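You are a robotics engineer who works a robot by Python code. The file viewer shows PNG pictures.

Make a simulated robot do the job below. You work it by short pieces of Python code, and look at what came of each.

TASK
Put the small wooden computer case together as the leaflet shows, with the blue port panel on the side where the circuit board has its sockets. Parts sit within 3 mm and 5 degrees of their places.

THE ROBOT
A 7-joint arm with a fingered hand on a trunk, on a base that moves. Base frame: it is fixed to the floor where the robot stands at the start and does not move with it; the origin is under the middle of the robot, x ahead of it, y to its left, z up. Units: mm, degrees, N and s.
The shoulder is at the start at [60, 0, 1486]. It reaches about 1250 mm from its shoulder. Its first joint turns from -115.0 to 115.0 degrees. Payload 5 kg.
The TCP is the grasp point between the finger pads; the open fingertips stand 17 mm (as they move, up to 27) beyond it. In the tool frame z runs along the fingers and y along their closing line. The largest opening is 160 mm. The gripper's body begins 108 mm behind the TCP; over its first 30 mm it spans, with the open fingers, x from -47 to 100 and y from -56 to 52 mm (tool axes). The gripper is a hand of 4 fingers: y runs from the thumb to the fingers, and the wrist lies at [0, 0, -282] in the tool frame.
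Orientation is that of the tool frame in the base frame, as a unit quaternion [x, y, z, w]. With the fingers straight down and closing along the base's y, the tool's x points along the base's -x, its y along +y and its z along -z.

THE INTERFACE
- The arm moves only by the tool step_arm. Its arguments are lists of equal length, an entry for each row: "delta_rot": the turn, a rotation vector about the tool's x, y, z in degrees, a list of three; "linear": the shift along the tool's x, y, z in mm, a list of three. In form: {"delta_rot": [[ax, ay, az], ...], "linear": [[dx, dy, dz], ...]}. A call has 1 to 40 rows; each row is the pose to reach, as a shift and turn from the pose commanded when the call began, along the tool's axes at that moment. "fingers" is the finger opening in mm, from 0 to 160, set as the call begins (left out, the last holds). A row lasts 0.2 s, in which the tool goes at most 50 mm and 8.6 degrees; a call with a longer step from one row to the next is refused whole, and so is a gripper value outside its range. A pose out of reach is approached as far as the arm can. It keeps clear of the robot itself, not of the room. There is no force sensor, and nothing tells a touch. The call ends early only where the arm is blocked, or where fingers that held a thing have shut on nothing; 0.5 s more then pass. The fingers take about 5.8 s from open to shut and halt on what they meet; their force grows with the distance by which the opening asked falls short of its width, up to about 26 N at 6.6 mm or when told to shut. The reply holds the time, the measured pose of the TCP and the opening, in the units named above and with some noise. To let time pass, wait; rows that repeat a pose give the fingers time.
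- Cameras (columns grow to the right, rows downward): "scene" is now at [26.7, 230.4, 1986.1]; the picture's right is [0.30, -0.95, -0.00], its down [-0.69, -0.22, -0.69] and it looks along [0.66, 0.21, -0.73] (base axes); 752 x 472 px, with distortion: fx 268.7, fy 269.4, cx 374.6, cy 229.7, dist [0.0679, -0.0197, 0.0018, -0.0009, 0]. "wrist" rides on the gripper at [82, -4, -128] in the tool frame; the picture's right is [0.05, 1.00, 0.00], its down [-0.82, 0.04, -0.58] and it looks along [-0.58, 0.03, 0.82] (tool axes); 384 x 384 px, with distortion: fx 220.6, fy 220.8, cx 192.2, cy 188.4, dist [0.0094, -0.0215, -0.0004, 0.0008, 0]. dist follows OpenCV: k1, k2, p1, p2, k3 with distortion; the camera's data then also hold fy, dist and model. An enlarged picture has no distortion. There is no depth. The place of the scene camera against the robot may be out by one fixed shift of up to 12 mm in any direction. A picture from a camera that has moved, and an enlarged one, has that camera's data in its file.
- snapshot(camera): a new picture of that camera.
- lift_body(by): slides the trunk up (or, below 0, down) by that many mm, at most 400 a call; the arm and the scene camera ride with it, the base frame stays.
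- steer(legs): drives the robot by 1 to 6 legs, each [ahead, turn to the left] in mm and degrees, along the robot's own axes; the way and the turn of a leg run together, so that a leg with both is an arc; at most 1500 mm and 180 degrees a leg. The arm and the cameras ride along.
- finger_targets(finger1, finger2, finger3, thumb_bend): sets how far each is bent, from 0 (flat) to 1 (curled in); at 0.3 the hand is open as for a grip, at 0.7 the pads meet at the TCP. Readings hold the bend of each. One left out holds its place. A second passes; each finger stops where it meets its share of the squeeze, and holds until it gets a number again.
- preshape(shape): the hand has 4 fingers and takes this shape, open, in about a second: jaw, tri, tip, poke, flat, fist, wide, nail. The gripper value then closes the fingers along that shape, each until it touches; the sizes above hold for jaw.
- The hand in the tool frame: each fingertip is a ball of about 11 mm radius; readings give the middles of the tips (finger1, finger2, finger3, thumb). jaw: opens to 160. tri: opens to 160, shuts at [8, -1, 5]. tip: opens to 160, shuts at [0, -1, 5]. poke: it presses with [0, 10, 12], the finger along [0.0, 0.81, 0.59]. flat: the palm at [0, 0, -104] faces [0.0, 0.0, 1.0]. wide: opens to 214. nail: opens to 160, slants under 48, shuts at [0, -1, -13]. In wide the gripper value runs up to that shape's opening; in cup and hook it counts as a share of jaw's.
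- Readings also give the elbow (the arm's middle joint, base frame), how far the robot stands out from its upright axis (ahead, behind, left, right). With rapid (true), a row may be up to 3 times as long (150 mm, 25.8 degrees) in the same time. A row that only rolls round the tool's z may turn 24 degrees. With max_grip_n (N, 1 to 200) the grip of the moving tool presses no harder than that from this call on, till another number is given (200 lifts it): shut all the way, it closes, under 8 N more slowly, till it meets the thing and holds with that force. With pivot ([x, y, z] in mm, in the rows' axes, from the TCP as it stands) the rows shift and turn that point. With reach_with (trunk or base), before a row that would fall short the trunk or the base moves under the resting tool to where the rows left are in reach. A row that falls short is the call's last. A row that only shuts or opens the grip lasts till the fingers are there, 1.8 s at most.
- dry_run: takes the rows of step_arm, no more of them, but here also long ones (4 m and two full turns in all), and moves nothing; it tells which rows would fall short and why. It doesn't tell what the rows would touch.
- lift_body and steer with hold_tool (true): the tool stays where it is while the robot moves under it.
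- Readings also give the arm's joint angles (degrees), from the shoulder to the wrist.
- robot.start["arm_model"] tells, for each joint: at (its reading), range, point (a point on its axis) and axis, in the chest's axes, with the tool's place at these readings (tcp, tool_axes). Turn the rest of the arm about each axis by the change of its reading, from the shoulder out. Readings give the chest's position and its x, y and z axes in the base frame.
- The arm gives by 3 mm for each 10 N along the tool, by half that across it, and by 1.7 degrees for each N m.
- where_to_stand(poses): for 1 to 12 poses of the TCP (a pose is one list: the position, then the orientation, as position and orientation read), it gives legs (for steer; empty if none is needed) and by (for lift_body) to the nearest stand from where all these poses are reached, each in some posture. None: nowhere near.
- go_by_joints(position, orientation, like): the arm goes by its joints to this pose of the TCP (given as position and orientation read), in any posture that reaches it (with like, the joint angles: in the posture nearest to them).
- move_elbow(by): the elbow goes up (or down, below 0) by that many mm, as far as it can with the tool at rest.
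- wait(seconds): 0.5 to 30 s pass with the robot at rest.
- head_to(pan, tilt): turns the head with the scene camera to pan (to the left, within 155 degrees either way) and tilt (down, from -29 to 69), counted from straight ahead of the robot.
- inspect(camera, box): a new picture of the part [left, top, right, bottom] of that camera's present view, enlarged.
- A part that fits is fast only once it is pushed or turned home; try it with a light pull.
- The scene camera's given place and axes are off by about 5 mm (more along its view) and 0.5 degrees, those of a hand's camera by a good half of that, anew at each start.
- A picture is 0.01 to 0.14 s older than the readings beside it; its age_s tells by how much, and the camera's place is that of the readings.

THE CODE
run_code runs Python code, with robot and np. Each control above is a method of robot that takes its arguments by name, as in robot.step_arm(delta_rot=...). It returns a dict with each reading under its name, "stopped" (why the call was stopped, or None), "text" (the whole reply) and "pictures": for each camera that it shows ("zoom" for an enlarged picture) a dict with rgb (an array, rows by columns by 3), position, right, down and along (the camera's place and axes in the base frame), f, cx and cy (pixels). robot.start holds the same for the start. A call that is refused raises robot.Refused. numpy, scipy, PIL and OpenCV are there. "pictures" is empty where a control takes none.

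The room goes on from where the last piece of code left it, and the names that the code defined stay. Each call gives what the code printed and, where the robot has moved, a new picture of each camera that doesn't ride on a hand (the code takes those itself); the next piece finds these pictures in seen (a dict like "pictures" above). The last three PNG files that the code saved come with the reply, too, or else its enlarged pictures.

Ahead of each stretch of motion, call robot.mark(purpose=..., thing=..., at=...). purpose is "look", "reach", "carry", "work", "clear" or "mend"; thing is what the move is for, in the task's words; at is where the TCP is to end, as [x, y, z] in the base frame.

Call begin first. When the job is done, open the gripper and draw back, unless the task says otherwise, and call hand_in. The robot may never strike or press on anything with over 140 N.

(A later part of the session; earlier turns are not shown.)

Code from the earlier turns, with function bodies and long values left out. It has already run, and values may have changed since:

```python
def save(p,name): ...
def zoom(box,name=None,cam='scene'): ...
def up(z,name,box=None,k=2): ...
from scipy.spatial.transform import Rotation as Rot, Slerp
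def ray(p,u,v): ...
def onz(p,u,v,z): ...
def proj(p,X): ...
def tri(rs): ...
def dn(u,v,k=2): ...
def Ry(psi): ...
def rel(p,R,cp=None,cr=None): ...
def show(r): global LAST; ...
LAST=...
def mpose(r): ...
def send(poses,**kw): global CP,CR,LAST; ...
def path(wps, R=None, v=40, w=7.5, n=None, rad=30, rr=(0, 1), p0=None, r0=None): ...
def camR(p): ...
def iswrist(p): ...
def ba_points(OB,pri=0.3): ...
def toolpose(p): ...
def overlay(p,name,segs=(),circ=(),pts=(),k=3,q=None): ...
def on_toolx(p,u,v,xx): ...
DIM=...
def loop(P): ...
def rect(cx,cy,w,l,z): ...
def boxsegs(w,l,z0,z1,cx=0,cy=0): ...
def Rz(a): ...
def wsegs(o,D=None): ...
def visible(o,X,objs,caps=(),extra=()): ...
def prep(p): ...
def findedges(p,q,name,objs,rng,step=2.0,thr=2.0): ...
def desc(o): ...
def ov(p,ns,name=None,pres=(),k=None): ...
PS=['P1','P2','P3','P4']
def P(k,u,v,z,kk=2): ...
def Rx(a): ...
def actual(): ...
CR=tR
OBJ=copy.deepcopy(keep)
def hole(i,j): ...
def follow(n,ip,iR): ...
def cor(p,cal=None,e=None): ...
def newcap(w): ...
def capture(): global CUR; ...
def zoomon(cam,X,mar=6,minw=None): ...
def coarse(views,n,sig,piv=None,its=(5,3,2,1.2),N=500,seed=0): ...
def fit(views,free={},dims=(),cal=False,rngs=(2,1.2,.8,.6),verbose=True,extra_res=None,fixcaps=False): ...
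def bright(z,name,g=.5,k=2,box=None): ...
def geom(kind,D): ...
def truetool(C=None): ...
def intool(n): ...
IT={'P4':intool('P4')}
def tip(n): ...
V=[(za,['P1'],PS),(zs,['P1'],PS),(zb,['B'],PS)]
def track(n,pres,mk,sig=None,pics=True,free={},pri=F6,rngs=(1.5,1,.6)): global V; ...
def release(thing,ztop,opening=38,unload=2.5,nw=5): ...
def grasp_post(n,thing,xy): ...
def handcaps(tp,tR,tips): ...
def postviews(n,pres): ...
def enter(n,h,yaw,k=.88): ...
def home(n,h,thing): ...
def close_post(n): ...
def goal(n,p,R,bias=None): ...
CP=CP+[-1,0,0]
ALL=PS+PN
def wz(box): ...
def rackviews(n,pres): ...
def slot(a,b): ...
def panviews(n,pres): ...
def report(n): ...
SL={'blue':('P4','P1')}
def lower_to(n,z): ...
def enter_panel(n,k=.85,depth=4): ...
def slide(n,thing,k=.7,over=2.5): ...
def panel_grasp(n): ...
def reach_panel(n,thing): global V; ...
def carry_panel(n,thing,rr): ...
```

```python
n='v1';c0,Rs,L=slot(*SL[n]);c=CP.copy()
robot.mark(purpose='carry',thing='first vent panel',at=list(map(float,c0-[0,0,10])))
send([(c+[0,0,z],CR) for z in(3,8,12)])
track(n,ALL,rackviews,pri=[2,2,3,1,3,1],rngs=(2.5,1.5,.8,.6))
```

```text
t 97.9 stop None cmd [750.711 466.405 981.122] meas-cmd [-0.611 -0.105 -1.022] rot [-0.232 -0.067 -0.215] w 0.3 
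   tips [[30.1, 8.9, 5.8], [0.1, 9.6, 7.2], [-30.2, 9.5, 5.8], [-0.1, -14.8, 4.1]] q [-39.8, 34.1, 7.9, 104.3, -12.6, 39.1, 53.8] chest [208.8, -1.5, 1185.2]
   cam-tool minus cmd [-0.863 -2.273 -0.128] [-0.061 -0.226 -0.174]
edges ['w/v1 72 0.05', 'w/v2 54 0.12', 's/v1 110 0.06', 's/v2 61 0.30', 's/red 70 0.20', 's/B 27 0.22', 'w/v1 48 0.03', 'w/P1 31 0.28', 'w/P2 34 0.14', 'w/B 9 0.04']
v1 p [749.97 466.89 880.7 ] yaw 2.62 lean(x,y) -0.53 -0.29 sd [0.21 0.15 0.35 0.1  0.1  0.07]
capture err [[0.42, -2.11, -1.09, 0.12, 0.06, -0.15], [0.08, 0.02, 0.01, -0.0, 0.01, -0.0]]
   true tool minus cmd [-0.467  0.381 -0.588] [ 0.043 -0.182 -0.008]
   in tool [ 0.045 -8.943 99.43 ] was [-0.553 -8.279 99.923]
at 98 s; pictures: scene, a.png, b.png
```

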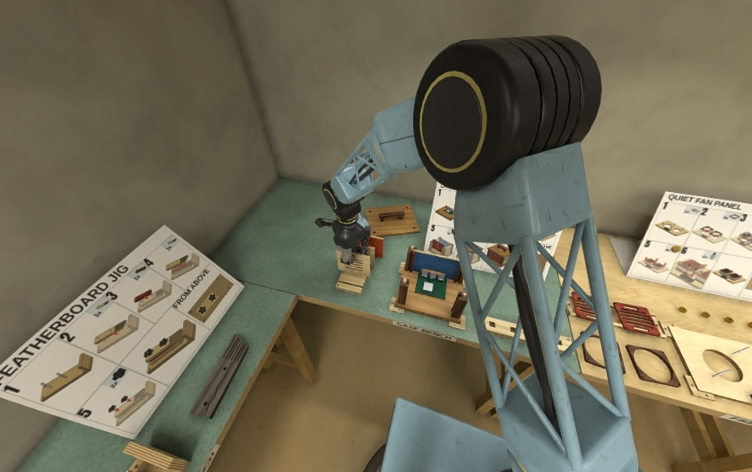

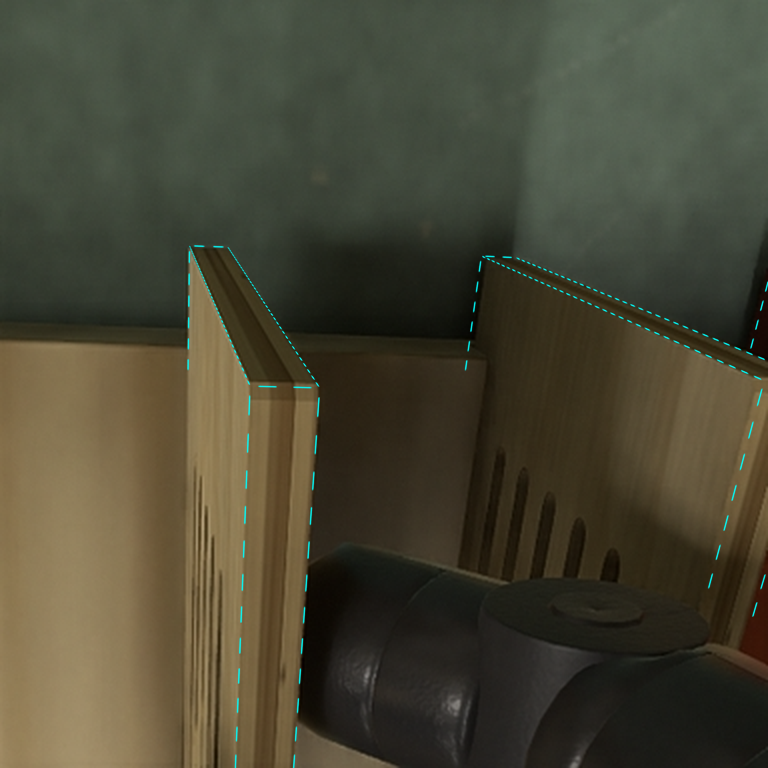

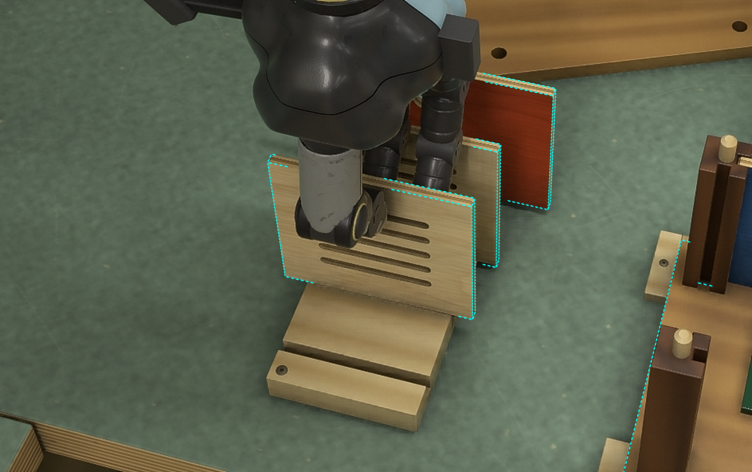

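```python
def fly(n,thing,rr,first):
    c0,Rs,L=slot(*SL[n])
    gp,gR=goal(n,c0+[0,0,19],Rs,bias=np.array([0,-.6,0]));c=CP.copy()
    robot.mark(purpose='carry',thing=thing,at=list(map(float,gp-[0,0,128.5])))
    ps=[(c+[0,0,z],CR) for z in first]
    ps+=path([[c[0],c[1],1134],gp+[0,0,25],gp],gR,rad=40,rr=rr,p0=ps[-1][0]);print(len(ps))
    send(ps)
    track(n,ALL,panviews,sig=[1,1,1,1,1,.5]);report(n);ov(V[4][0],V[4][1],'c.png',ALL,k=2)
fly('v1','first vent panel',(.33,.9),(4,12))
```

```text
20
t 102.3 stop None cmd [ 757.635  280.844 1112.073] meas-cmd [ 0.965 -0.544 -0.273] rot [-0.146  0.151 -0.045] w 0.4 
   tips [[30.5, 10.2, 6.8], [-0.2, 9.9, 5.7], [-30.2, 9.5, 5.8], [-0.1, -14.8, 4.1]] q [-41.1, 17.8, -10.5, 111.3, -0.8, 53.8, 119.7] chest [208.9, -1.7, 1185.2]
   cam-tool minus cmd [-1.478 -0.583  0.383] [-0.268  0.198  0.012]
edges ['w/v1 60 0.05', 'w/B 21 0.25', 'w/P1 80 0.09', 's/v1 136 0.12', 's/B 33 0.15', 's/P1 73 0.10', 's/P2 86 0.16', 's/P3 15 0.05', 's/P4 117 0.13', 'w/v1 84 0.11', 'w/B 45 0.18', 'w/P1 80 0.26', 'w/P2 39 0.18', 'w/v1 52 0.09', 'w/B 4 0.11', 'w/P2 26 0.21', 'w/v1 133 0.29', 'w/B 69 0.47', 'w/P1 80 0.55', 'w/P2 45 0.48', 'w/P4 142 0.23', 's/v1 69 0.11', 's/B 26 0.15', 's/P1 56 0.06', 's/P2 112 0.09', 's/v1 107 0.08', 's/B 6 0.30', 's/P1 60 0.05', 's/v1 94 0.13', 's/B 67 0.07', 's/P1 73 0.12', 's/P2 142 0.11', 's/P3 140 0.08', 's/P4 117 0.14']
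v1 p [ 757.67  281.7  1012.34] yaw -88.50 lean(x,y) 0.43 0.16 sd [0.12 0.05 0.27 0.03 0.08 0.03]
capture err [[-0.19, -1.47, -1.37, 0.25, -0.03, -0.03], [0.08, -0.03, 0.28, 0.0, -0.01, 0.0]]
   true tool minus cmd [ 1.05  -0.128  0.244] [-0.208 -0.048  0.036]
   in tool [-0.648 -9.102 99.572] was [ 0.045 -8.943 99.43 ]
slot [757.234 281.455 993.25 ] span 130.17 | bottom corners (across, along, up): [array([-0.75,  0.45, 19.53]), array([ 0.3 ,  0.44, 18.64])] rot [-0.435 -0.147 -0.511]
at 102 s; pictures: scene, a.png, b.png, c.png
```

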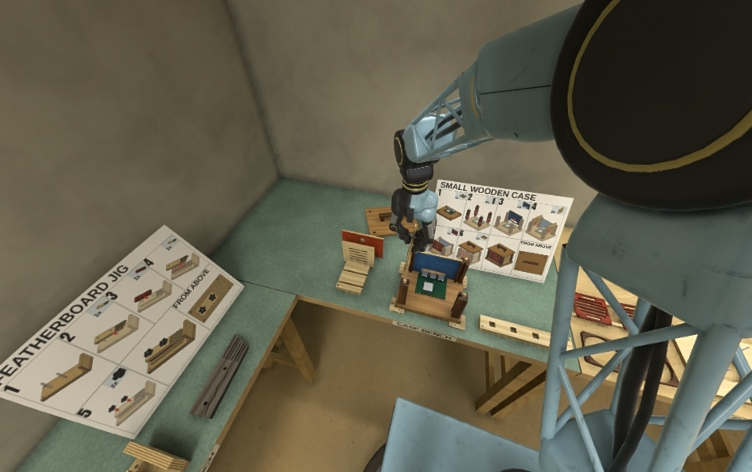

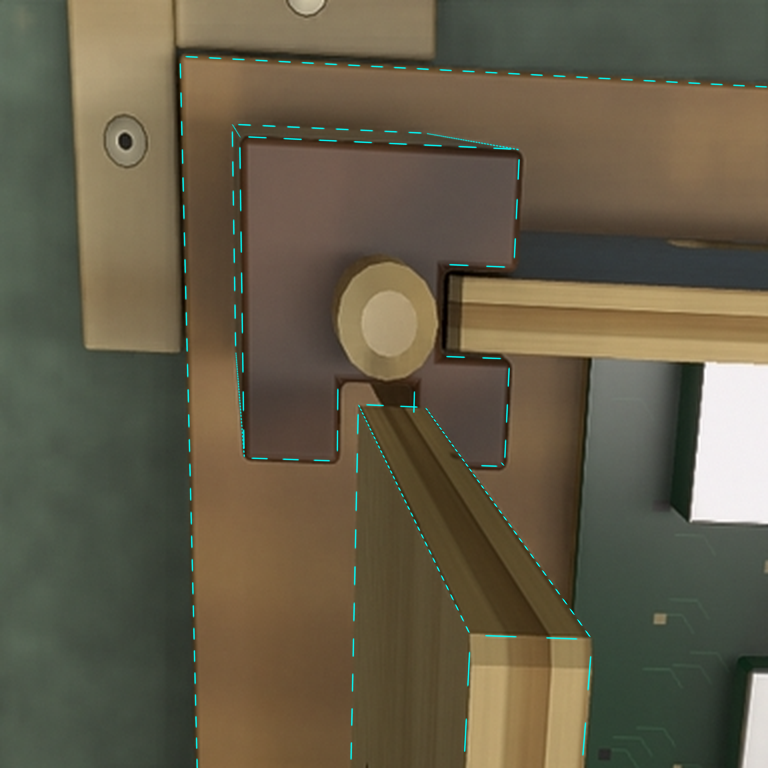

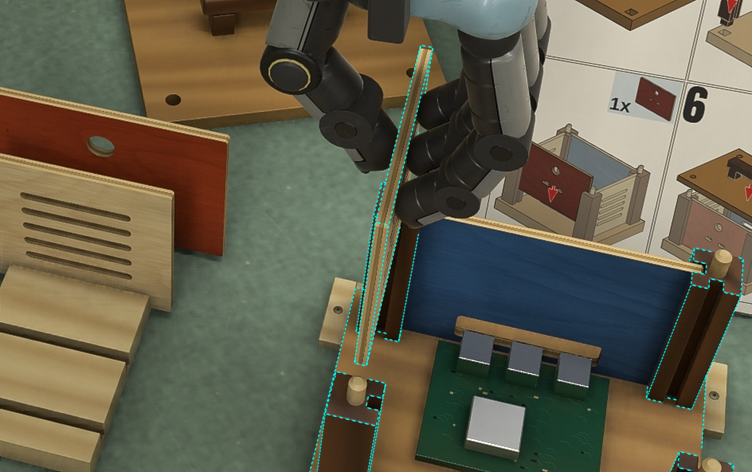

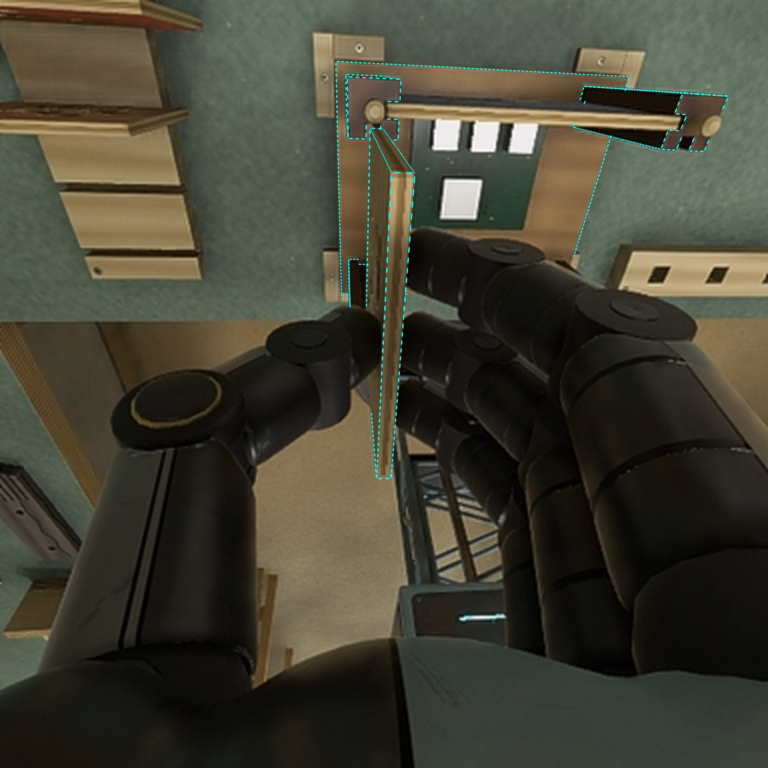

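```python
def corners(n):
    c,R,L=slot(*SL[n]);o=OBJ[n];l=DIM['pl' if o['kind']=='long' else 'vl']/2
    return np.array([R.inv().apply(o['p']+o['R'].apply([0,s*l,0])-c)-[0,s*l,0] for s in(-1,1)])
def lower_to(n,z,k=.8):
    c0,Rs,L=slot(*SL[n]);z0=OBJ[n]['p'][2]-c0[2];gp,gR=goal(n,c0+[0,0,z0],Rs)
    gp=CP+(gp-CP)*k;gR=Rot.from_rotvec((gR*CR.inv()).as_rotvec()*k)*CR
    send([(gp-[0,0,(z0-z)*f],gR) for f in(.2,.55,.85,1)])
    track(n,ALL,panviews,rngs=(2,1.2,.8,.5));report(n)
lower_to('v1',2.5)
e=corners('v1')
if np.abs(e[:,:2]).max()<2 and e[:,2].max()<4.5: enter_panel('v1',k=.8)
```

```text
t 103.3 stop None cmd [ 756.693  280.424 1095.48 ] meas-cmd [0.307 0.176 0.52 ] rot [-0.153 -0.055  0.14 ] w 0.4 
   tips [[30.5, 10.2, 6.8], [-0.2, 9.9, 5.7], [-30.2, 9.5, 5.8], [-0.1, -14.8, 4.1]] q [-41.1, 18.5, -10.4, 112.6, -0.9, 51.3, 119.5] chest [208.9, -1.5, 1185.2]
   cam-tool minus cmd [-1.125  0.525  0.78 ] [-0.22   0.019  0.167]
edges ['w/v1 60 0.07', 'w/B 20 0.15', 'w/P1 77 0.10', 's/v1 115 0.09', 's/B 33 0.15', 's/P1 61 0.07', 's/P2 94 0.16', 's/P3 26 0.13', 's/P4 117 0.12', 'w/v1 81 0.11', 'w/B 41 0.14', 'w/P1 78 0.17', 'w/P2 32 0.17', 'w/v1 54 0.12', 'w/B 8 0.14', 'w/P2 23 0.26', 'w/v1 130 0.29', 'w/B 70 0.44', 'w/P1 78 0.59', 'w/P2 36 0.36', 'w/P4 123 0.22', 's/v1 63 0.04', 's/B 27 0.15', 's/P1 47 0.05', 's/P2 126 0.08', 's/v1 105 0.12', 's/B 11 0.19', 's/P1 61 0.15', 's/v1 88 0.13', 's/B 66 0.07', 's/P1 61 0.14', 's/P2 142 0.14', 's/P3 140 0.09', 's/P4 116 0.09']
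v1 p [757.09 282.19 994.68] yaw -88.14 lean(x,y) -0.10 0.04 sd [0.17 0.06 0.23 0.03 0.09 0.04]
capture err [[-0.12, -0.81, -1.19, 0.24, 0.0, 0.11], [0.19, -0.01, 0.12, 0.0, -0.0, 0.0]]
   true tool minus cmd [0.744 0.796 0.923] [-0.263 -0.232  0.101]
   in tool [ -0.908  -9.115 101.319] was [-0.648 -9.102 99.572]
slot [757.234 281.455 993.25 ] span 130.17 | bottom corners (across, along, up): [array([-0.89, -0.12,  1.33]), array([-0.59, -0.12,  1.52])] rot [ 0.095 -0.043 -0.145]
t 104.5 stop None cmd [ 756.95   279.78  1090.053] meas-cmd [ 1.55  -1.08  -0.753] rot [-0.185 -0.132  0.025] w 0.4 
   tips [[30.5, 10.2, 6.8], [-0.2, 9.9, 5.7], [-30.2, 9.5, 5.8], [-0.1, -14.8, 4.1]] q [-40.9, 18.9, -10.4, 112.9, -0.8, 50.5, 119.3] chest [209.0, -1.4, 1185.2]
   cam-tool minus cmd [ 1.2   -0.478  0.862] [-0.247 -0.018 -0.05 ]
edges ['w/v1 53 0.07', 'w/B 20 0.13', 'w/P1 81 0.14', 's/v1 121 0.08', 's/B 32 0.14', 's/P1 60 0.06', 's/P2 96 0.16', 's/P3 33 0.14', 's/P4 117 0.09', 'w/v1 74 0.10', 'w/B 42 0.16', 'w/P1 80 0.24', 'w/P2 28 0.18', 'w/v1 52 0.11', 'w/B 7 0.19', 'w/P2 21 0.18', 'w/v1 122 0.28', 'w/B 68 0.46', 'w/P1 81 0.74', 'w/P2 30 0.15', 'w/P4 142 0.21', 's/v1 61 0.05', 's/B 27 0.17', 's/P1 47 0.06', 's/P2 137 0.10', 's/v1 113 0.11', 's/B 11 0.20', 's/P1 59 0.15', 's/v1 89 0.13', 's/B 65 0.09', 's/P1 60 0.07', 's/P2 142 0.15', 's/P3 140 0.08', 's/P4 117 0.09']
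v1 p [758.24 280.99 988.59] yaw -88.13 lean(x,y) -0.14 -0.10 sd [0.18 0.05 0.2  0.03 0.1  0.03]
capture err [[-0.64, -0.11, 0.19, 0.21, 0.06, -0.04], [0.22, -0.12, 0.08, 0.01, 0.0, 0.0]]
   true tool minus cmd [1.622 0.007 0.3  ] [-0.251 -0.228  0.034]
   in tool [ -0.744  -9.269 101.341] was [ -0.908  -9.115 101.319]
slot [757.234 281.455 993.25 ] span 130.17 | bottom corners (across, along, up): [array([ 0.36,  0.98, -4.8 ]), array([ 0.64,  0.98, -4.51])] rot [ 0.141  0.09  -0.14 ]
at 104 s; pictures: scene, a.png, b.png
```

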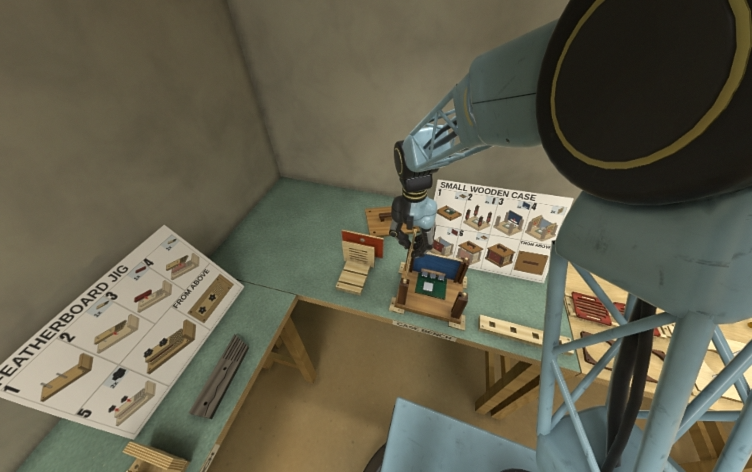

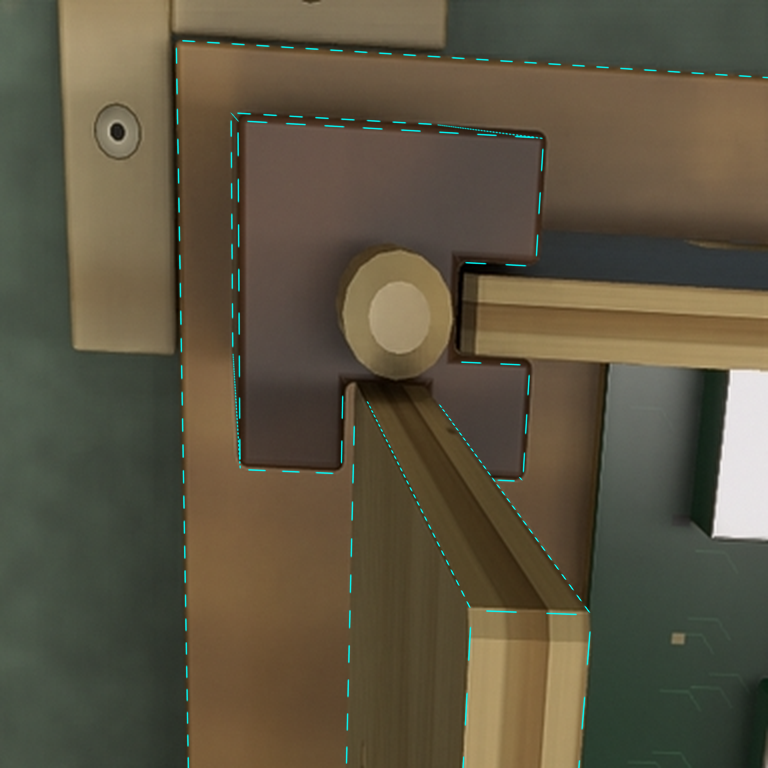

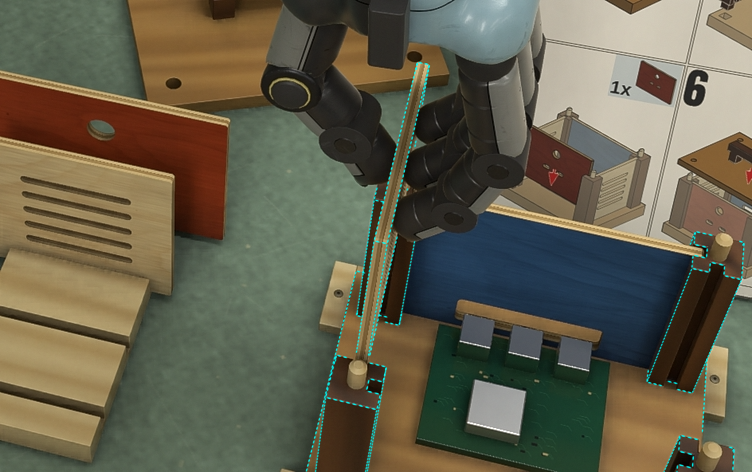

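```python
slide('v1','first vent panel')
```

```text
t 107.0 stop None cmd [756.409 280.216 982.659] meas-cmd [ 0.291 -1.316  2.241] rot [-0.118 -0.228 -0.073] w 0.4 
   tips [[30.5, 10.2, 6.8], [-0.2, 9.9, 5.7], [-30.2, 9.5, 5.8], [-0.1, -14.8, 4.1]] q [-40.4, 27.4, -9.7, 116.6, 0.8, 38.5, 118.8] chest [208.8, -1.5, 1185.3]
   cam-tool minus cmd [-1.012  0.022  0.884] [-0.23  -0.176 -0.11 ]
edges ['w/v1 3 0.05', 'w/B 12 0.05', 'w/P1 102 0.05', 's/v1 36 0.07', 's/B 39 0.11', 's/P1 2 0.09', 's/P2 142 0.18', 's/P3 107 0.08', 's/P4 117 0.13', 'w/v1 26 0.04', 'w/B 26 0.14', 'w/P1 121 0.06', 'w/v1 54 0.03', 'w/B 4 0.31', 'w/P2 57 0.14', 'w/v1 73 0.22', 'w/B 51 0.42', 'w/P1 121 0.27', 'w/P2 70 0.34', 'w/P4 24 0.25', 's/v1 2 0.24', 's/B 32 0.10', 's/P2 141 0.17', 's/v1 36 0.04', 's/B 13 0.13', 's/P1 2 0.05', 's/P2 87 0.19', 's/v1 36 0.10', 's/B 57 0.11', 's/P1 4 0.47', 's/P2 142 0.24', 's/P3 140 0.09', 's/P4 117 0.10']
v1 p [758.4  281.24 883.81] yaw -87.99 lean(x,y) 0.48 0.25 sd [0.86 0.12 0.48 0.07 0.76 0.08]
capture err [[-0.05, -1.32, -0.26, 0.07, 0.05, -0.15], [0.24, -0.12, 0.35, 0.01, 0.0, 0.01]]
   true tool minus cmd [0.362 0.014 0.249] [-0.183 -0.225  0.044]
   in tool [ 1.4   -8.791 98.711] was [ -0.744  -9.269 101.341]
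slot [757.234 281.455 993.25 ] span 130.17 | bottom corners (across, along, up): [array([   0.25,    1.16, -108.94]), array([   0.26,    1.16, -109.93])] rot [-0.487 -0.237 -0.004]
bottom above base 0.11481464663495444
at 107 s; pictures: scene, a.png, b.png
```

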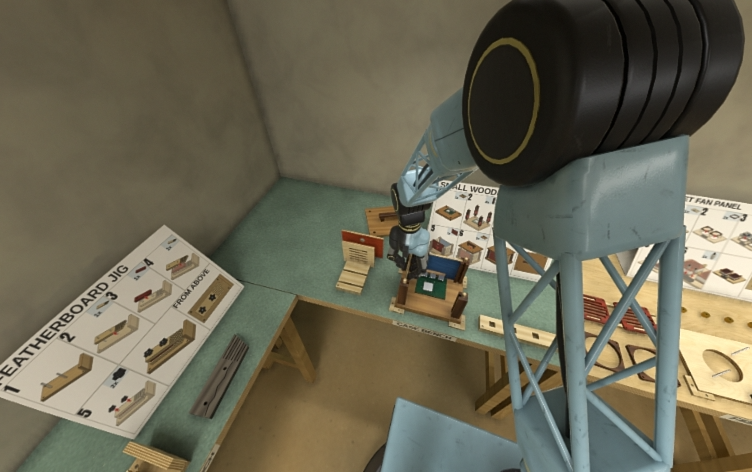

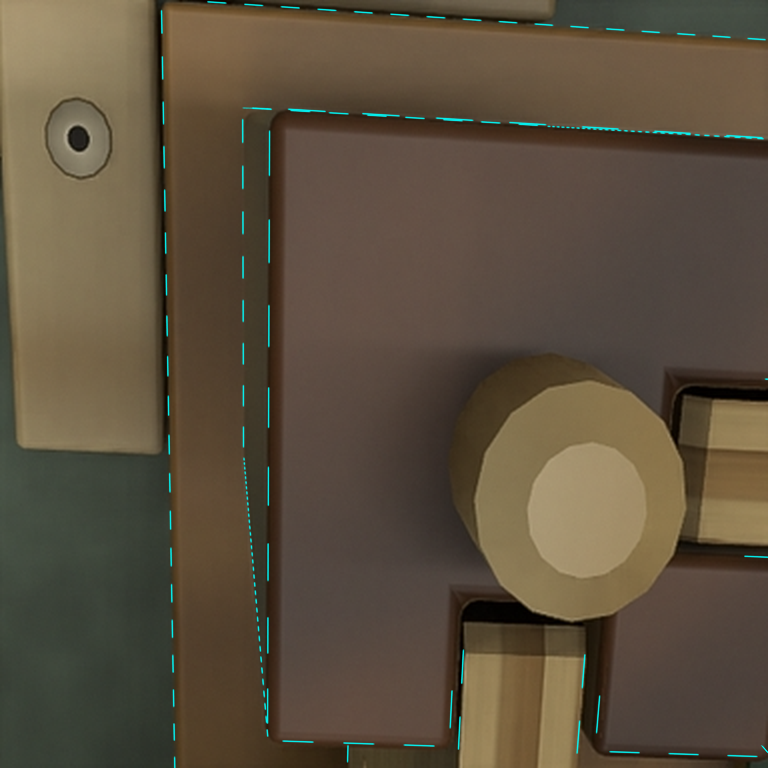

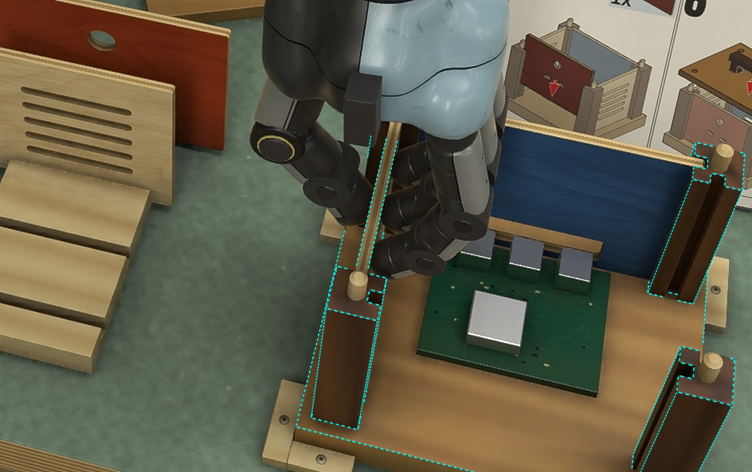

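```python
OBJ['v1']['p']=slot(*SL['v1'])[0]-[0,0,109.8];OBJ['v1']['R']=slot(*SL['v1'])[1]
fit([(zoomon('scene',[wsegs(OBJ[m]) for m in('v2','red')]),['v2','red'],ALL),V[-1]],{m:[.5,.5,.1,.03,1,1] for m in('v2','red')},rngs=(2,1,.6))
release('first vent panel',1042,opening=15,unload=.5,nw=4)
reach_panel('v2','second vent panel')
```

```text
edges ['s/v2 133 0.10', 's/red 110 0.06', 's/v1 40 0.26', 's/B 57 0.06', 's/P1 4 0.45', 's/P2 142 0.26', 's/P3 140 0.09', 's/P4 117 0.11']
v2 p [800.48 467.8  866.53] yaw 1.98 lean(x,y) 0.68 -0.03 sd [0.4  0.13 0.1  0.03 0.22 0.16]
red p [851.99 469.82 866.69] yaw 2.01 lean(x,y) -0.23 -0.12 sd [0.33 0.13 0.1  0.03 0.18 0.13]
capture err [[0.18, -0.09, 0.24, 0.01, 0.01, 0.0]]
t 109.8 stop None cmd [ 756.409  280.216 1042.   ] meas-cmd [ 1.491 -1.616  0.2  ] rot [-0.118 -0.228 -0.073] w 14.3 
   tips [[29.8, 18.2, 6.7], [0.1, 17.9, 6.7], [-31.1, 18.2, 5.5], [0.1, -20.9, 4.0]] q [-40.9, 22.5, -10.6, 115.1, 0.0, 44.7, 118.8] chest [208.7, -1.5, 1185.2]
t 113.9 stop None cmd [801.561 468.04  968.518] meas-cmd [-1.161 -2.34  -0.218] rot [ 0.162  0.183 -0.109] w 14.3 
   tips [[29.8, 18.2, 6.7], [0.1, 17.9, 6.7], [-31.1, 18.2, 5.5], [0.1, -20.9, 4.0]] q [-34.8, 38.5, 11.1, 98.3, -15.1, 41.0, 52.3] chest [208.9, -1.4, 1185.6]
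   cam-tool minus cmd [-0.311 -3.773 -1.183] [ 0.124  0.101 -0.16 ]
edges ['s/P1 117 0.15', 's/P2 142 0.17', 's/P3 140 0.09', 's/P4 94 0.15', 's/B 64 0.09', 's/P1 117 0.10', 's/B 18 0.14', 's/P2 142 0.11', 's/B 46 0.19', 's/P3 140 0.08', 's/B 31 0.09', 's/P4 90 0.16', 's/B 10 0.14']
P1 p [822.4  283.75 883.75] yaw -178.04 lean(x,y) -0.05 0.02 sd [0.17 0.11 0.1  0.04 0.05 0.34]
P2 p [691.93 279.25 883.83] yaw -88.38 lean(x,y) -0.02 -0.01 sd [0.13 0.09 0.1  0.04 0.04 0.21]
P3 p [698.03 108.9  883.76] yaw 1.32 lean(x,y) 0.01 0.03 sd [0.13 0.09 0.1  0.04 0.04 0.2 ]
P4 p [827.65 113.14 883.85] yaw 91.90 lean(x,y) -0.01 0.04 sd [0.18 0.13 0.1  0.04 0.05 0.41]
capture err [[0.08, -0.04, 0.07, 0.0, 0.0, -0.0]]
edges ['w/v2 72 0.12', 'w/red 42 0.07', 's/v2 112 0.14', 's/red 69 0.14', 's/B 20 0.16', 'w/v2 59 0.12', 'w/P1 46 0.11', 'w/B 20 0.15']
capture err [[1.62, -1.25, -2.61, 0.28, -0.26, -0.29], [0.12, -0.05, 0.0, 0.0, 0.01, 0.0]]
   true tool minus cmd [ 0.239 -0.575 -0.099] [ 0.359  0.501 -0.051]
panel at pinch level [ 0.249 -0.661  6.369]
at 114 s; pictures: scene, a.png, b.png
```

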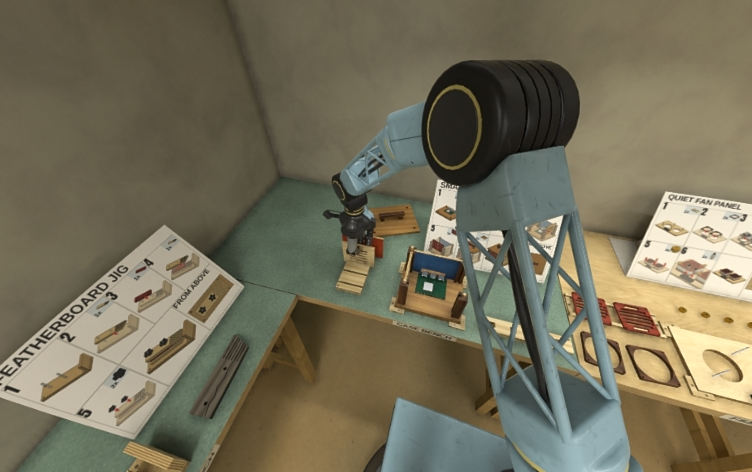

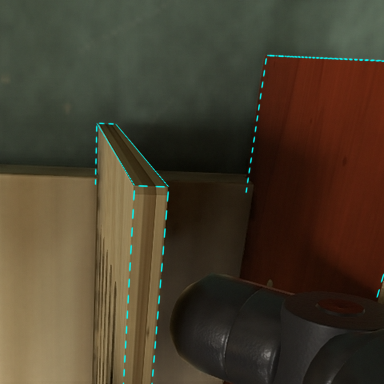

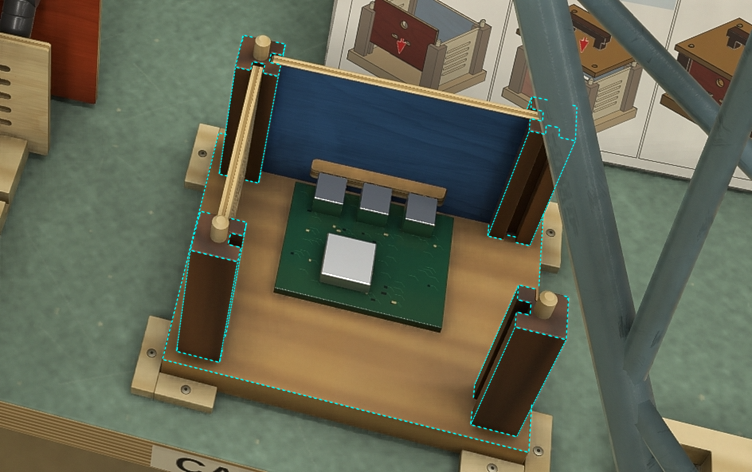

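```python
def grip_panel(n):
    send([(CP,CR)],fingers=0,max_grip_n=16)
    track(n,ALL,rackviews,pri=[1,1,1,.3,3,1],rngs=(2.5,1.5,.8,.6),pics=False)
    at=IT[n][0]+IT[n][1].apply([0,0,95.5]);print('pinch',at)
    return LAST['gripper_width']<7 and OBJ[n]['R'].apply([0,0,1])[2]>np.cos(np.radians(2)) and abs(at[1])<3
if grip_panel('v2'): fly('v2','second vent panel',(.24,.92),(4,12,24))
```

```text
t 115.4 stop None cmd [801.561 468.04  968.518] meas-cmd [-0.961 -2.14  -0.418] rot [ 0.089  0.1   -0.275] w 1.9 
   tips [[29.7, 10.4, 6.3], [-0.2, 10.5, 5.5], [-29.8, 11.7, 6.2], [0.1, -12.6, 3.9]] q [-34.8, 38.5, 11.0, 98.3, -15.1, 41.1, 52.3] chest [209.0, -1.3, 1185.6]
   cam-tool minus cmd [-0.147 -3.537 -1.347] [ 0.101  0.088 -0.205]
edges ['w/v2 71 0.04', 'w/red 43 0.03', 's/v2 109 0.16', 's/red 67 0.21', 's/B 20 0.19', 'w/v2 50 0.08', 'w/P1 47 0.07', 'w/B 18 0.32']
v2 p [801.49 468.03 867.  ] yaw 2.39 lean(x,y) 0.01 0.05 sd [0.19 0.13 0.34 0.09 0.11 0.08]
capture err [[0.61, -1.74, -2.5, 0.2, 0.02, -0.01], [0.11, -0.0, 0.02, 0.0, 0.01, -0.0]]
   true tool minus cmd [ 0.171 -0.201 -0.545] [ 0.294  0.098 -0.17 ]
   in tool [ -0.322  -8.529 100.615] was [ -0.287  -8.964 101.506]
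pinch [ 0.251 -0.673  5.441]
21
t 120.1 stop None cmd [ 762.559  111.452 1113.242] meas-cmd [-1.159 -1.352  0.258] rot [-0.215  0.054  0.077] w 2.0 
   tips [[29.7, 10.4, 6.3], [-0.2, 10.5, 5.5], [-29.8, 11.7, 6.2], [0.1, -12.6, 3.9]] q [-25.3, 11.1, -10.4, 120.7, -3.7, 49.3, 105.7] chest [208.8, -1.4, 1185.6]
   cam-tool minus cmd [-1.102  0.661 -0.287] [-0.137  0.06  -0.046]
edges ['w/v2 64 0.06', 'w/B 9 0.34', 'w/P4 71 0.15', 's/v2 129 0.06', 's/B 12 0.09', 's/P1 115 0.13', 's/P2 80 0.12', 's/P3 85 0.09', 's/P4 78 0.14', 'w/v2 87 0.10', 'w/B 23 0.30', 'w/P3 35 0.26', 'w/P4 71 0.20', 'w/v2 53 0.06', 'w/B 7 0.09', 'w/P3 21 0.45', 'w/v2 132 0.27', 'w/B 49 0.74', 'w/P1 113 0.24', 'w/P2 110 0.61', 'w/P3 38 0.33', 'w/P4 72 0.51', 's/v2 68 0.10', 's/B 11 0.12', 's/P3 113 0.06', 's/P4 41 0.14', 's/v2 101 0.11', 's/B 5 0.21', 's/P4 66 0.08', 's/v2 117 0.11', 's/B 64 0.08', 's/P1 117 0.13', 's/P2 142 0.16', 's/P3 140 0.08', 's/P4 78 0.15']
v2 p [ 763.3   113.45 1013.  ] yaw -87.92 lean(x,y) -0.02 -0.59 sd [0.12 0.05 0.23 0.03 0.08 0.04]
capture err [[-0.17, -0.36, -1.33, 0.19, 0.11, -0.16], [0.11, -0.09, 0.39, 0.01, -0.0, -0.0]]
   true tool minus cmd [0.368 0.713 0.333] [-0.126 -0.108  0.162]
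   in tool [ -0.384  -9.766 100.109] was [ -0.322  -8.529 100.615]
slot [762.837 111.081 993.266] span 129.67 | bottom corners (across, along, up): [array([-2.15,  0.54, 19.69]), array([-2.54,  0.54, 19.78])] rot [0.041 0.593 0.191]
at 120 s; pictures: scene, a.png, b.png, c.png
```

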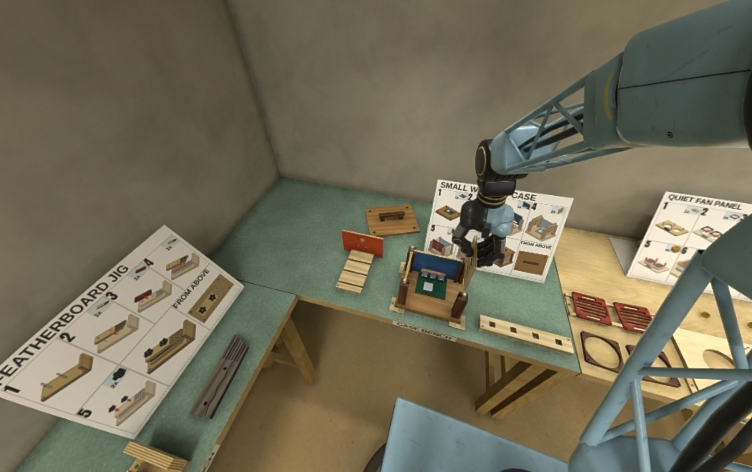

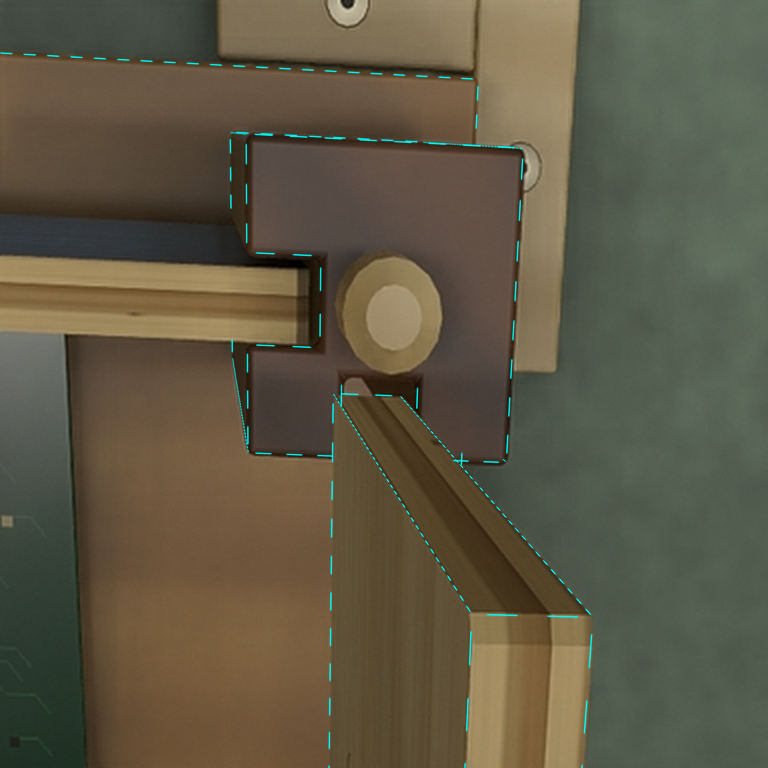

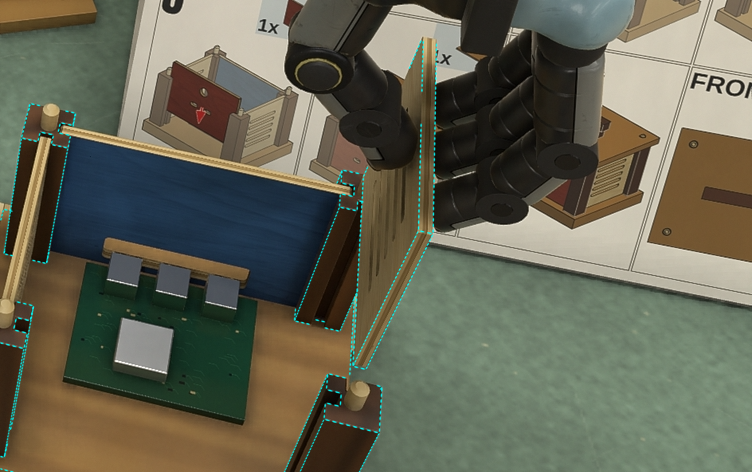

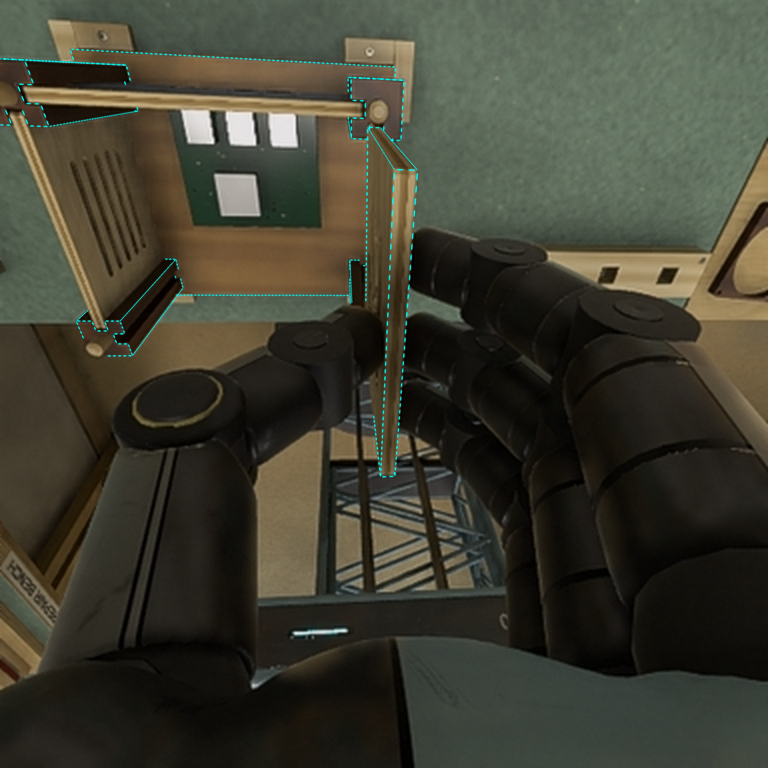

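```python
lower_to('v2',2.8,k=.85)
e=corners('v2')
if np.abs(e[:,:2]).max()<2 and e[:,2].max()<4.5: enter_panel('v2',k=.7)
```

```text
t 121.2 stop None cmd [ 762.197  110.328 1096.322] meas-cmd [-1.197 -1.528  0.478] rot [-0.165 -0.104 -0.214] w 2.0 
   tips [[29.7, 10.4, 6.3], [-0.2, 10.5, 5.5], [-29.8, 11.7, 6.2], [0.1, -12.6, 3.9]] q [-25.4, 12.3, -10.6, 121.7, -4.2, 47.1, 106.6] chest [208.9, -1.6, 1185.6]
   cam-tool minus cmd [-0.99  -2.386 -0.863] [-0.307 -0.165 -0.259]
edges ['w/v2 59 0.05', 'w/B 8 0.04', 'w/P4 70 0.10', 's/v2 113 0.06', 's/B 16 0.11', 's/P1 117 0.11', 's/P2 81 0.16', 's/P3 95 0.08', 's/P4 80 0.12', 'w/v2 83 0.09', 'w/B 14 0.28', 'w/P3 29 0.20', 'w/P4 70 0.22', 'w/v2 52 0.06', 'w/B 6 0.11', 'w/P3 20 0.27', 'w/v2 127 0.29', 'w/B 49 0.57', 'w/P1 78 0.38', 'w/P2 111 0.51', 'w/P3 32 0.48', 'w/P4 70 0.51', 's/v2 61 0.10', 's/B 18 0.08', 's/P3 131 0.07', 's/P4 38 0.12', 's/v2 93 0.09', 's/B 8 0.10', 's/P4 80 0.10', 's/v2 113 0.10', 's/B 63 0.11', 's/P1 117 0.14', 's/P2 142 0.15', 's/P3 140 0.11', 's/P4 80 0.13']
v2 p [762.97 109.29 996.23] yaw -88.45 lean(x,y) -0.03 -0.06 sd [0.14 0.05 0.23 0.03 0.09 0.04]
capture err [[-0.47, -0.32, -1.71, 0.08, -0.11, -0.16], [0.15, -0.04, 0.2, 0.0, 0.0, 0.0]]
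   true tool minus cmd [ 0.379 -1.409  0.152] [-0.12  -0.229 -0.188]
   in tool [-0.548 -9.71  99.772] was [ -0.384  -9.766 100.109]
slot [762.837 111.081 993.266] span 129.67 | bottom corners (across, along, up): [array([1.45, 0.07, 2.93]), array([2.14, 0.07, 3.  ])] rot [ 0.034  0.061 -0.338]
at 121 s; pictures: scene, a.png, b.png
```

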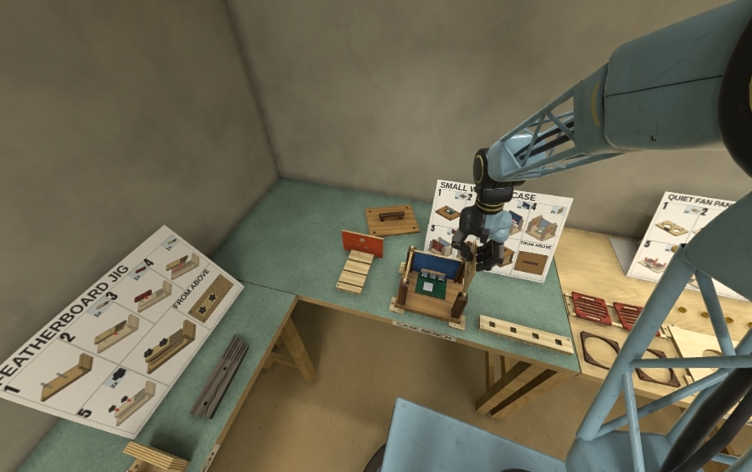

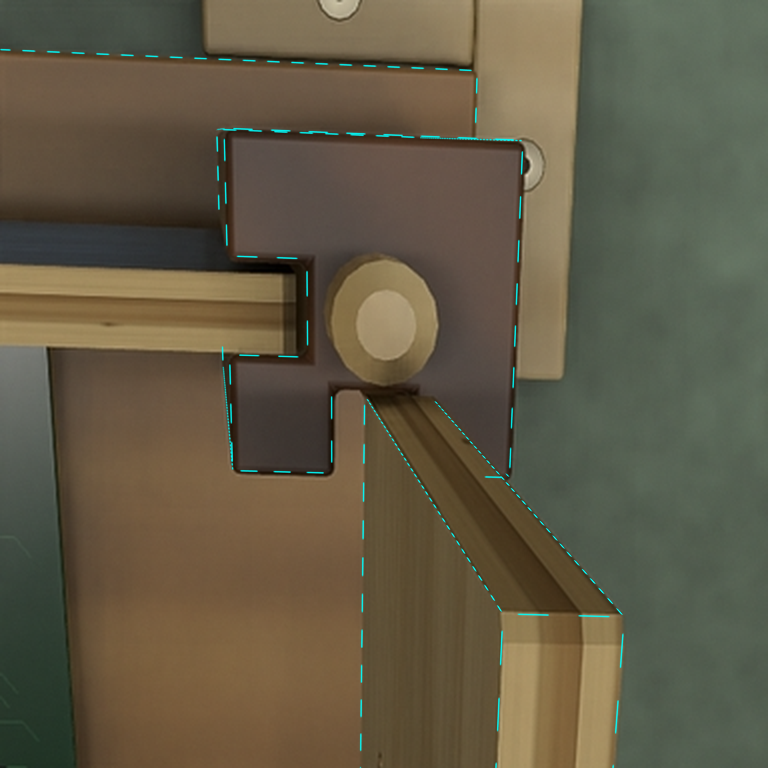

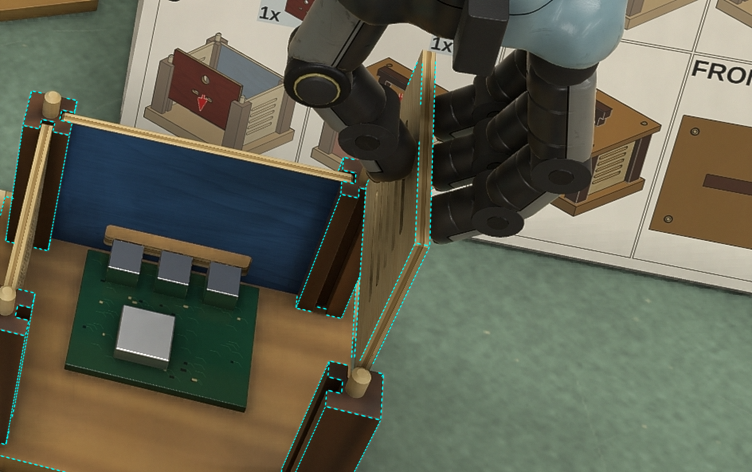

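```python
c=CP.copy();R=Rz(.18)*CR
send([(c+[0,y,-z],R) for y,z in((.6,.6),(.8,2.2),(1.0,4.2),(1.2,6.5))])
track('v2',ALL,panviews,rngs=(2,1.2,.8,.5));report('v2')
```

```text
t 122.3 stop None cmd [ 762.197  111.528 1089.822] meas-cmd [-0.297 -1.328 -0.122] rot [-0.28  -0.09  -0.051] w 2.0 
   tips [[29.7, 10.4, 6.3], [-0.2, 10.5, 5.5], [-29.8, 11.7, 6.2], [0.1, -12.6, 3.9]] q [-25.4, 12.9, -10.4, 122.0, -4.2, 46.2, 106.4] chest [209.0, -1.5, 1185.6]
   cam-tool minus cmd [-0.229 -0.876 -1.421] [-0.3   -0.136 -0.01 ]
edges ['w/v2 58 0.05', 'w/B 8 0.15', 'w/P4 80 0.11', 's/v2 110 0.06', 's/B 10 0.16', 's/P1 117 0.11', 's/P2 83 0.14', 's/P3 98 0.09', 's/P4 63 0.12', 'w/v2 81 0.09', 'w/B 14 0.67', 'w/P3 24 0.32', 'w/P4 79 0.21', 'w/v2 52 0.06', 'w/B 5 0.02', 'w/P3 17 0.26', 'w/v2 125 0.26', 'w/B 48 0.48', 'w/P1 72 0.47', 'w/P2 110 0.48', 'w/P3 26 0.30', 'w/P4 80 0.40', 's/v2 58 0.09', 's/B 13 0.05', 's/P3 136 0.07', 's/P4 33 0.11', 's/v2 92 0.13', 's/B 3 0.31', 's/P4 64 0.11', 's/v2 109 0.07', 's/B 57 0.09', 's/P1 117 0.11', 's/P2 142 0.14', 's/P3 140 0.09', 's/P4 64 0.18']
v2 p [762.85 111.08 988.92] yaw -87.94 lean(x,y) 0.03 -0.06 sd [0.15 0.05 0.24 0.03 0.1  0.04]
capture err [[0.19, 0.1, -0.95, 0.06, -0.04, -0.19], [0.14, -0.06, 0.19, 0.0, 0.01, 0.0]]
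   true tool minus cmd [ 0.364 -0.824 -0.668] [-0.157 -0.173  0.123]
   in tool [-0.551 -9.77  99.759] was [-0.548 -9.71  99.772]
slot [762.837 111.081 993.266] span 129.67 | bottom corners (across, along, up): [array([ 0.18,  0.01, -4.32]), array([-0.17,  0.01, -4.38])] rot [-0.027  0.064  0.173]
at 122 s; pictures: scene, a.png, b.png
```

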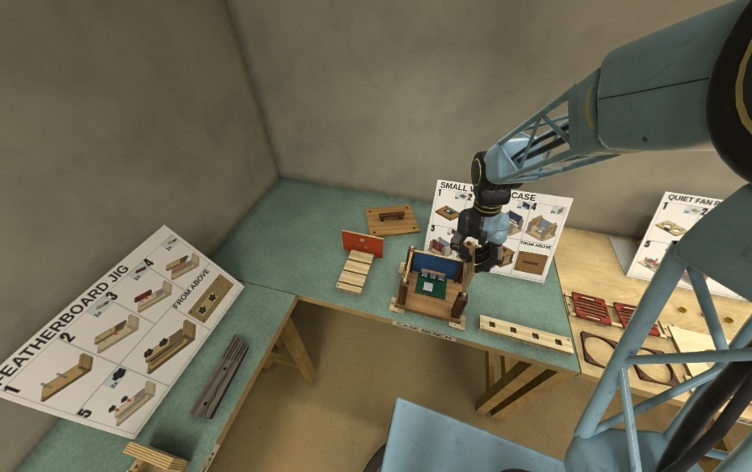

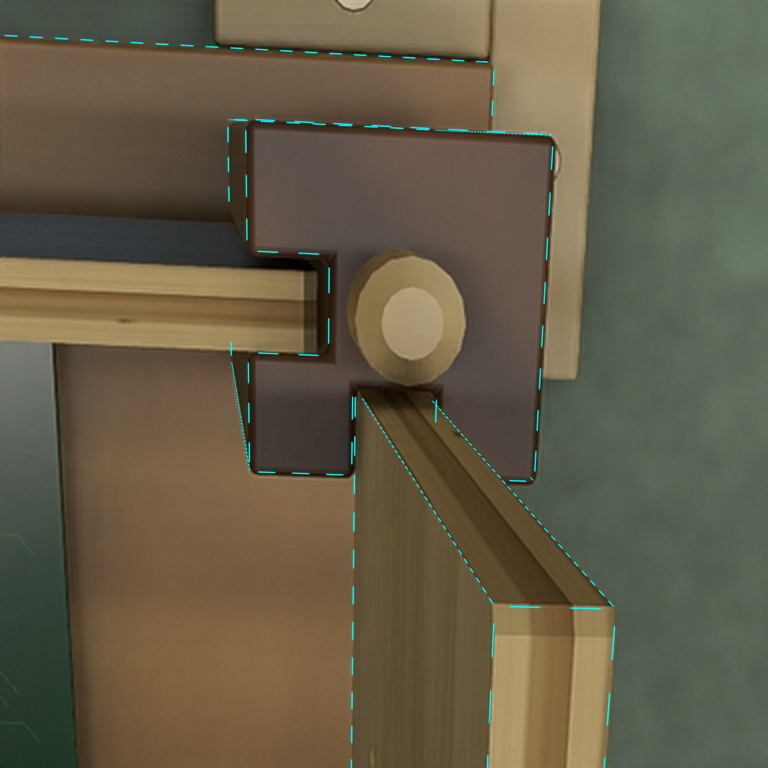

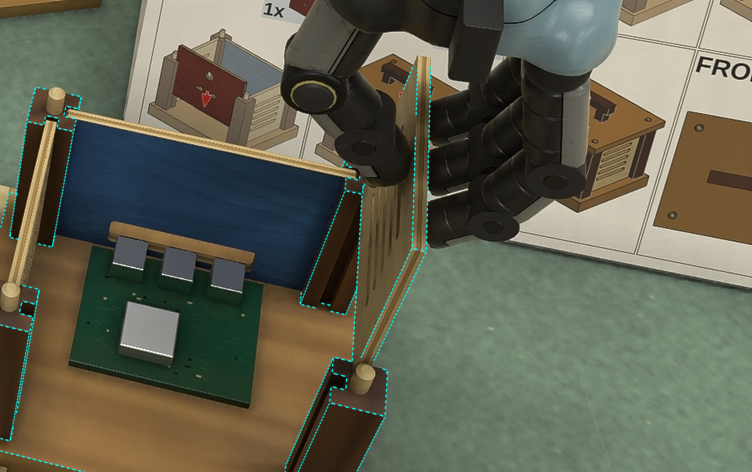

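```python
slide('v2','second vent panel',over=3)
zr=zoomon('scene',wsegs(OBJ['red']));fit([(zr,['red'],ALL),V[-1]],{'red':[.5,.5,.1,.03,1,1]},rngs=(2,1,.6));ov(zr,['red'],'c.png',ALL)
```

```text
t 125.0 stop None cmd [762.157 111.605 981.605] meas-cmd [-0.157 -1.805  3.195] rot [-0.236 -0.069  0.07 ] w 1.9 
   tips [[30.2, 11.1, 5.7], [-0.2, 10.5, 5.5], [-29.8, 11.7, 6.2], [0.1, -12.6, 3.9]] q [-24.7, 22.6, -10.0, 125.7, -2.7, 32.9, 105.9] chest [208.7, -1.6, 1185.7]
   cam-tool minus cmd [-0.178 -2.004  0.995] [-0.182 -0.029  0.121]
edges ['w/B 6 0.09', 'w/P4 83 0.06', 's/v2 44 0.08', 's/B 42 0.11', 's/P1 115 0.14', 's/P2 118 0.13', 's/P3 140 0.13', 's/P4 12 0.34', 'w/v2 23 0.05', 'w/B 7 0.14', 'w/P4 108 0.05', 'w/v2 49 0.05', 'w/P3 57 0.12', 'w/v2 67 0.22', 'w/B 25 0.83', 'w/P2 52 0.12', 'w/P3 72 0.39', 'w/P4 111 0.16', 's/v2 12 0.07', 's/B 19 0.03', 's/P3 140 0.10', 's/v2 44 0.06', 's/P3 80 0.16', 's/P4 11 0.19', 's/v2 45 0.11', 's/B 53 0.14', 's/P1 117 0.11', 's/P2 142 0.14', 's/P3 140 0.13', 's/P4 12 0.29']
v2 p [765.28 111.43 884.29] yaw -88.22 lean(x,y) 1.00 -0.24 sd [1.66 0.2  0.93 0.07 1.29 0.22]
capture err [[-0.74, -0.42, -0.31, 0.14, -0.02, -0.13], [0.06, -0.02, 0.26, -0.0, 0.01, 0.01]]
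   true tool minus cmd [ 0.601 -1.141  0.732] [-0.075 -0.154  0.229]
   in tool [  1.717 -10.032  97.551] was [-0.551 -9.77  99.759]
slot [762.837 111.081 993.266] span 129.67 | bottom corners (across, along, up): [array([  -0.37,    2.46, -107.96]), array([  -0.16,    2.45, -109.98])] rot [-0.992  0.268 -0.107]
bottom above base 0.5934317818661157
edges ['s/red 137 0.08', 's/v2 46 0.09', 's/B 54 0.12', 's/P1 117 0.11', 's/P2 142 0.13', 's/P3 140 0.10', 's/P4 12 0.35']
red p [852.07 469.87 866.69] yaw 1.95 lean(x,y) -0.29 -0.12 sd [0.25 0.12 0.1  0.03 0.14 0.11]
capture err [[0.07, -0.04, 0.04, 0.0, 0.01, 0.0]]
at 125 s; pictures: scene, a.png, b.png, c.png
```

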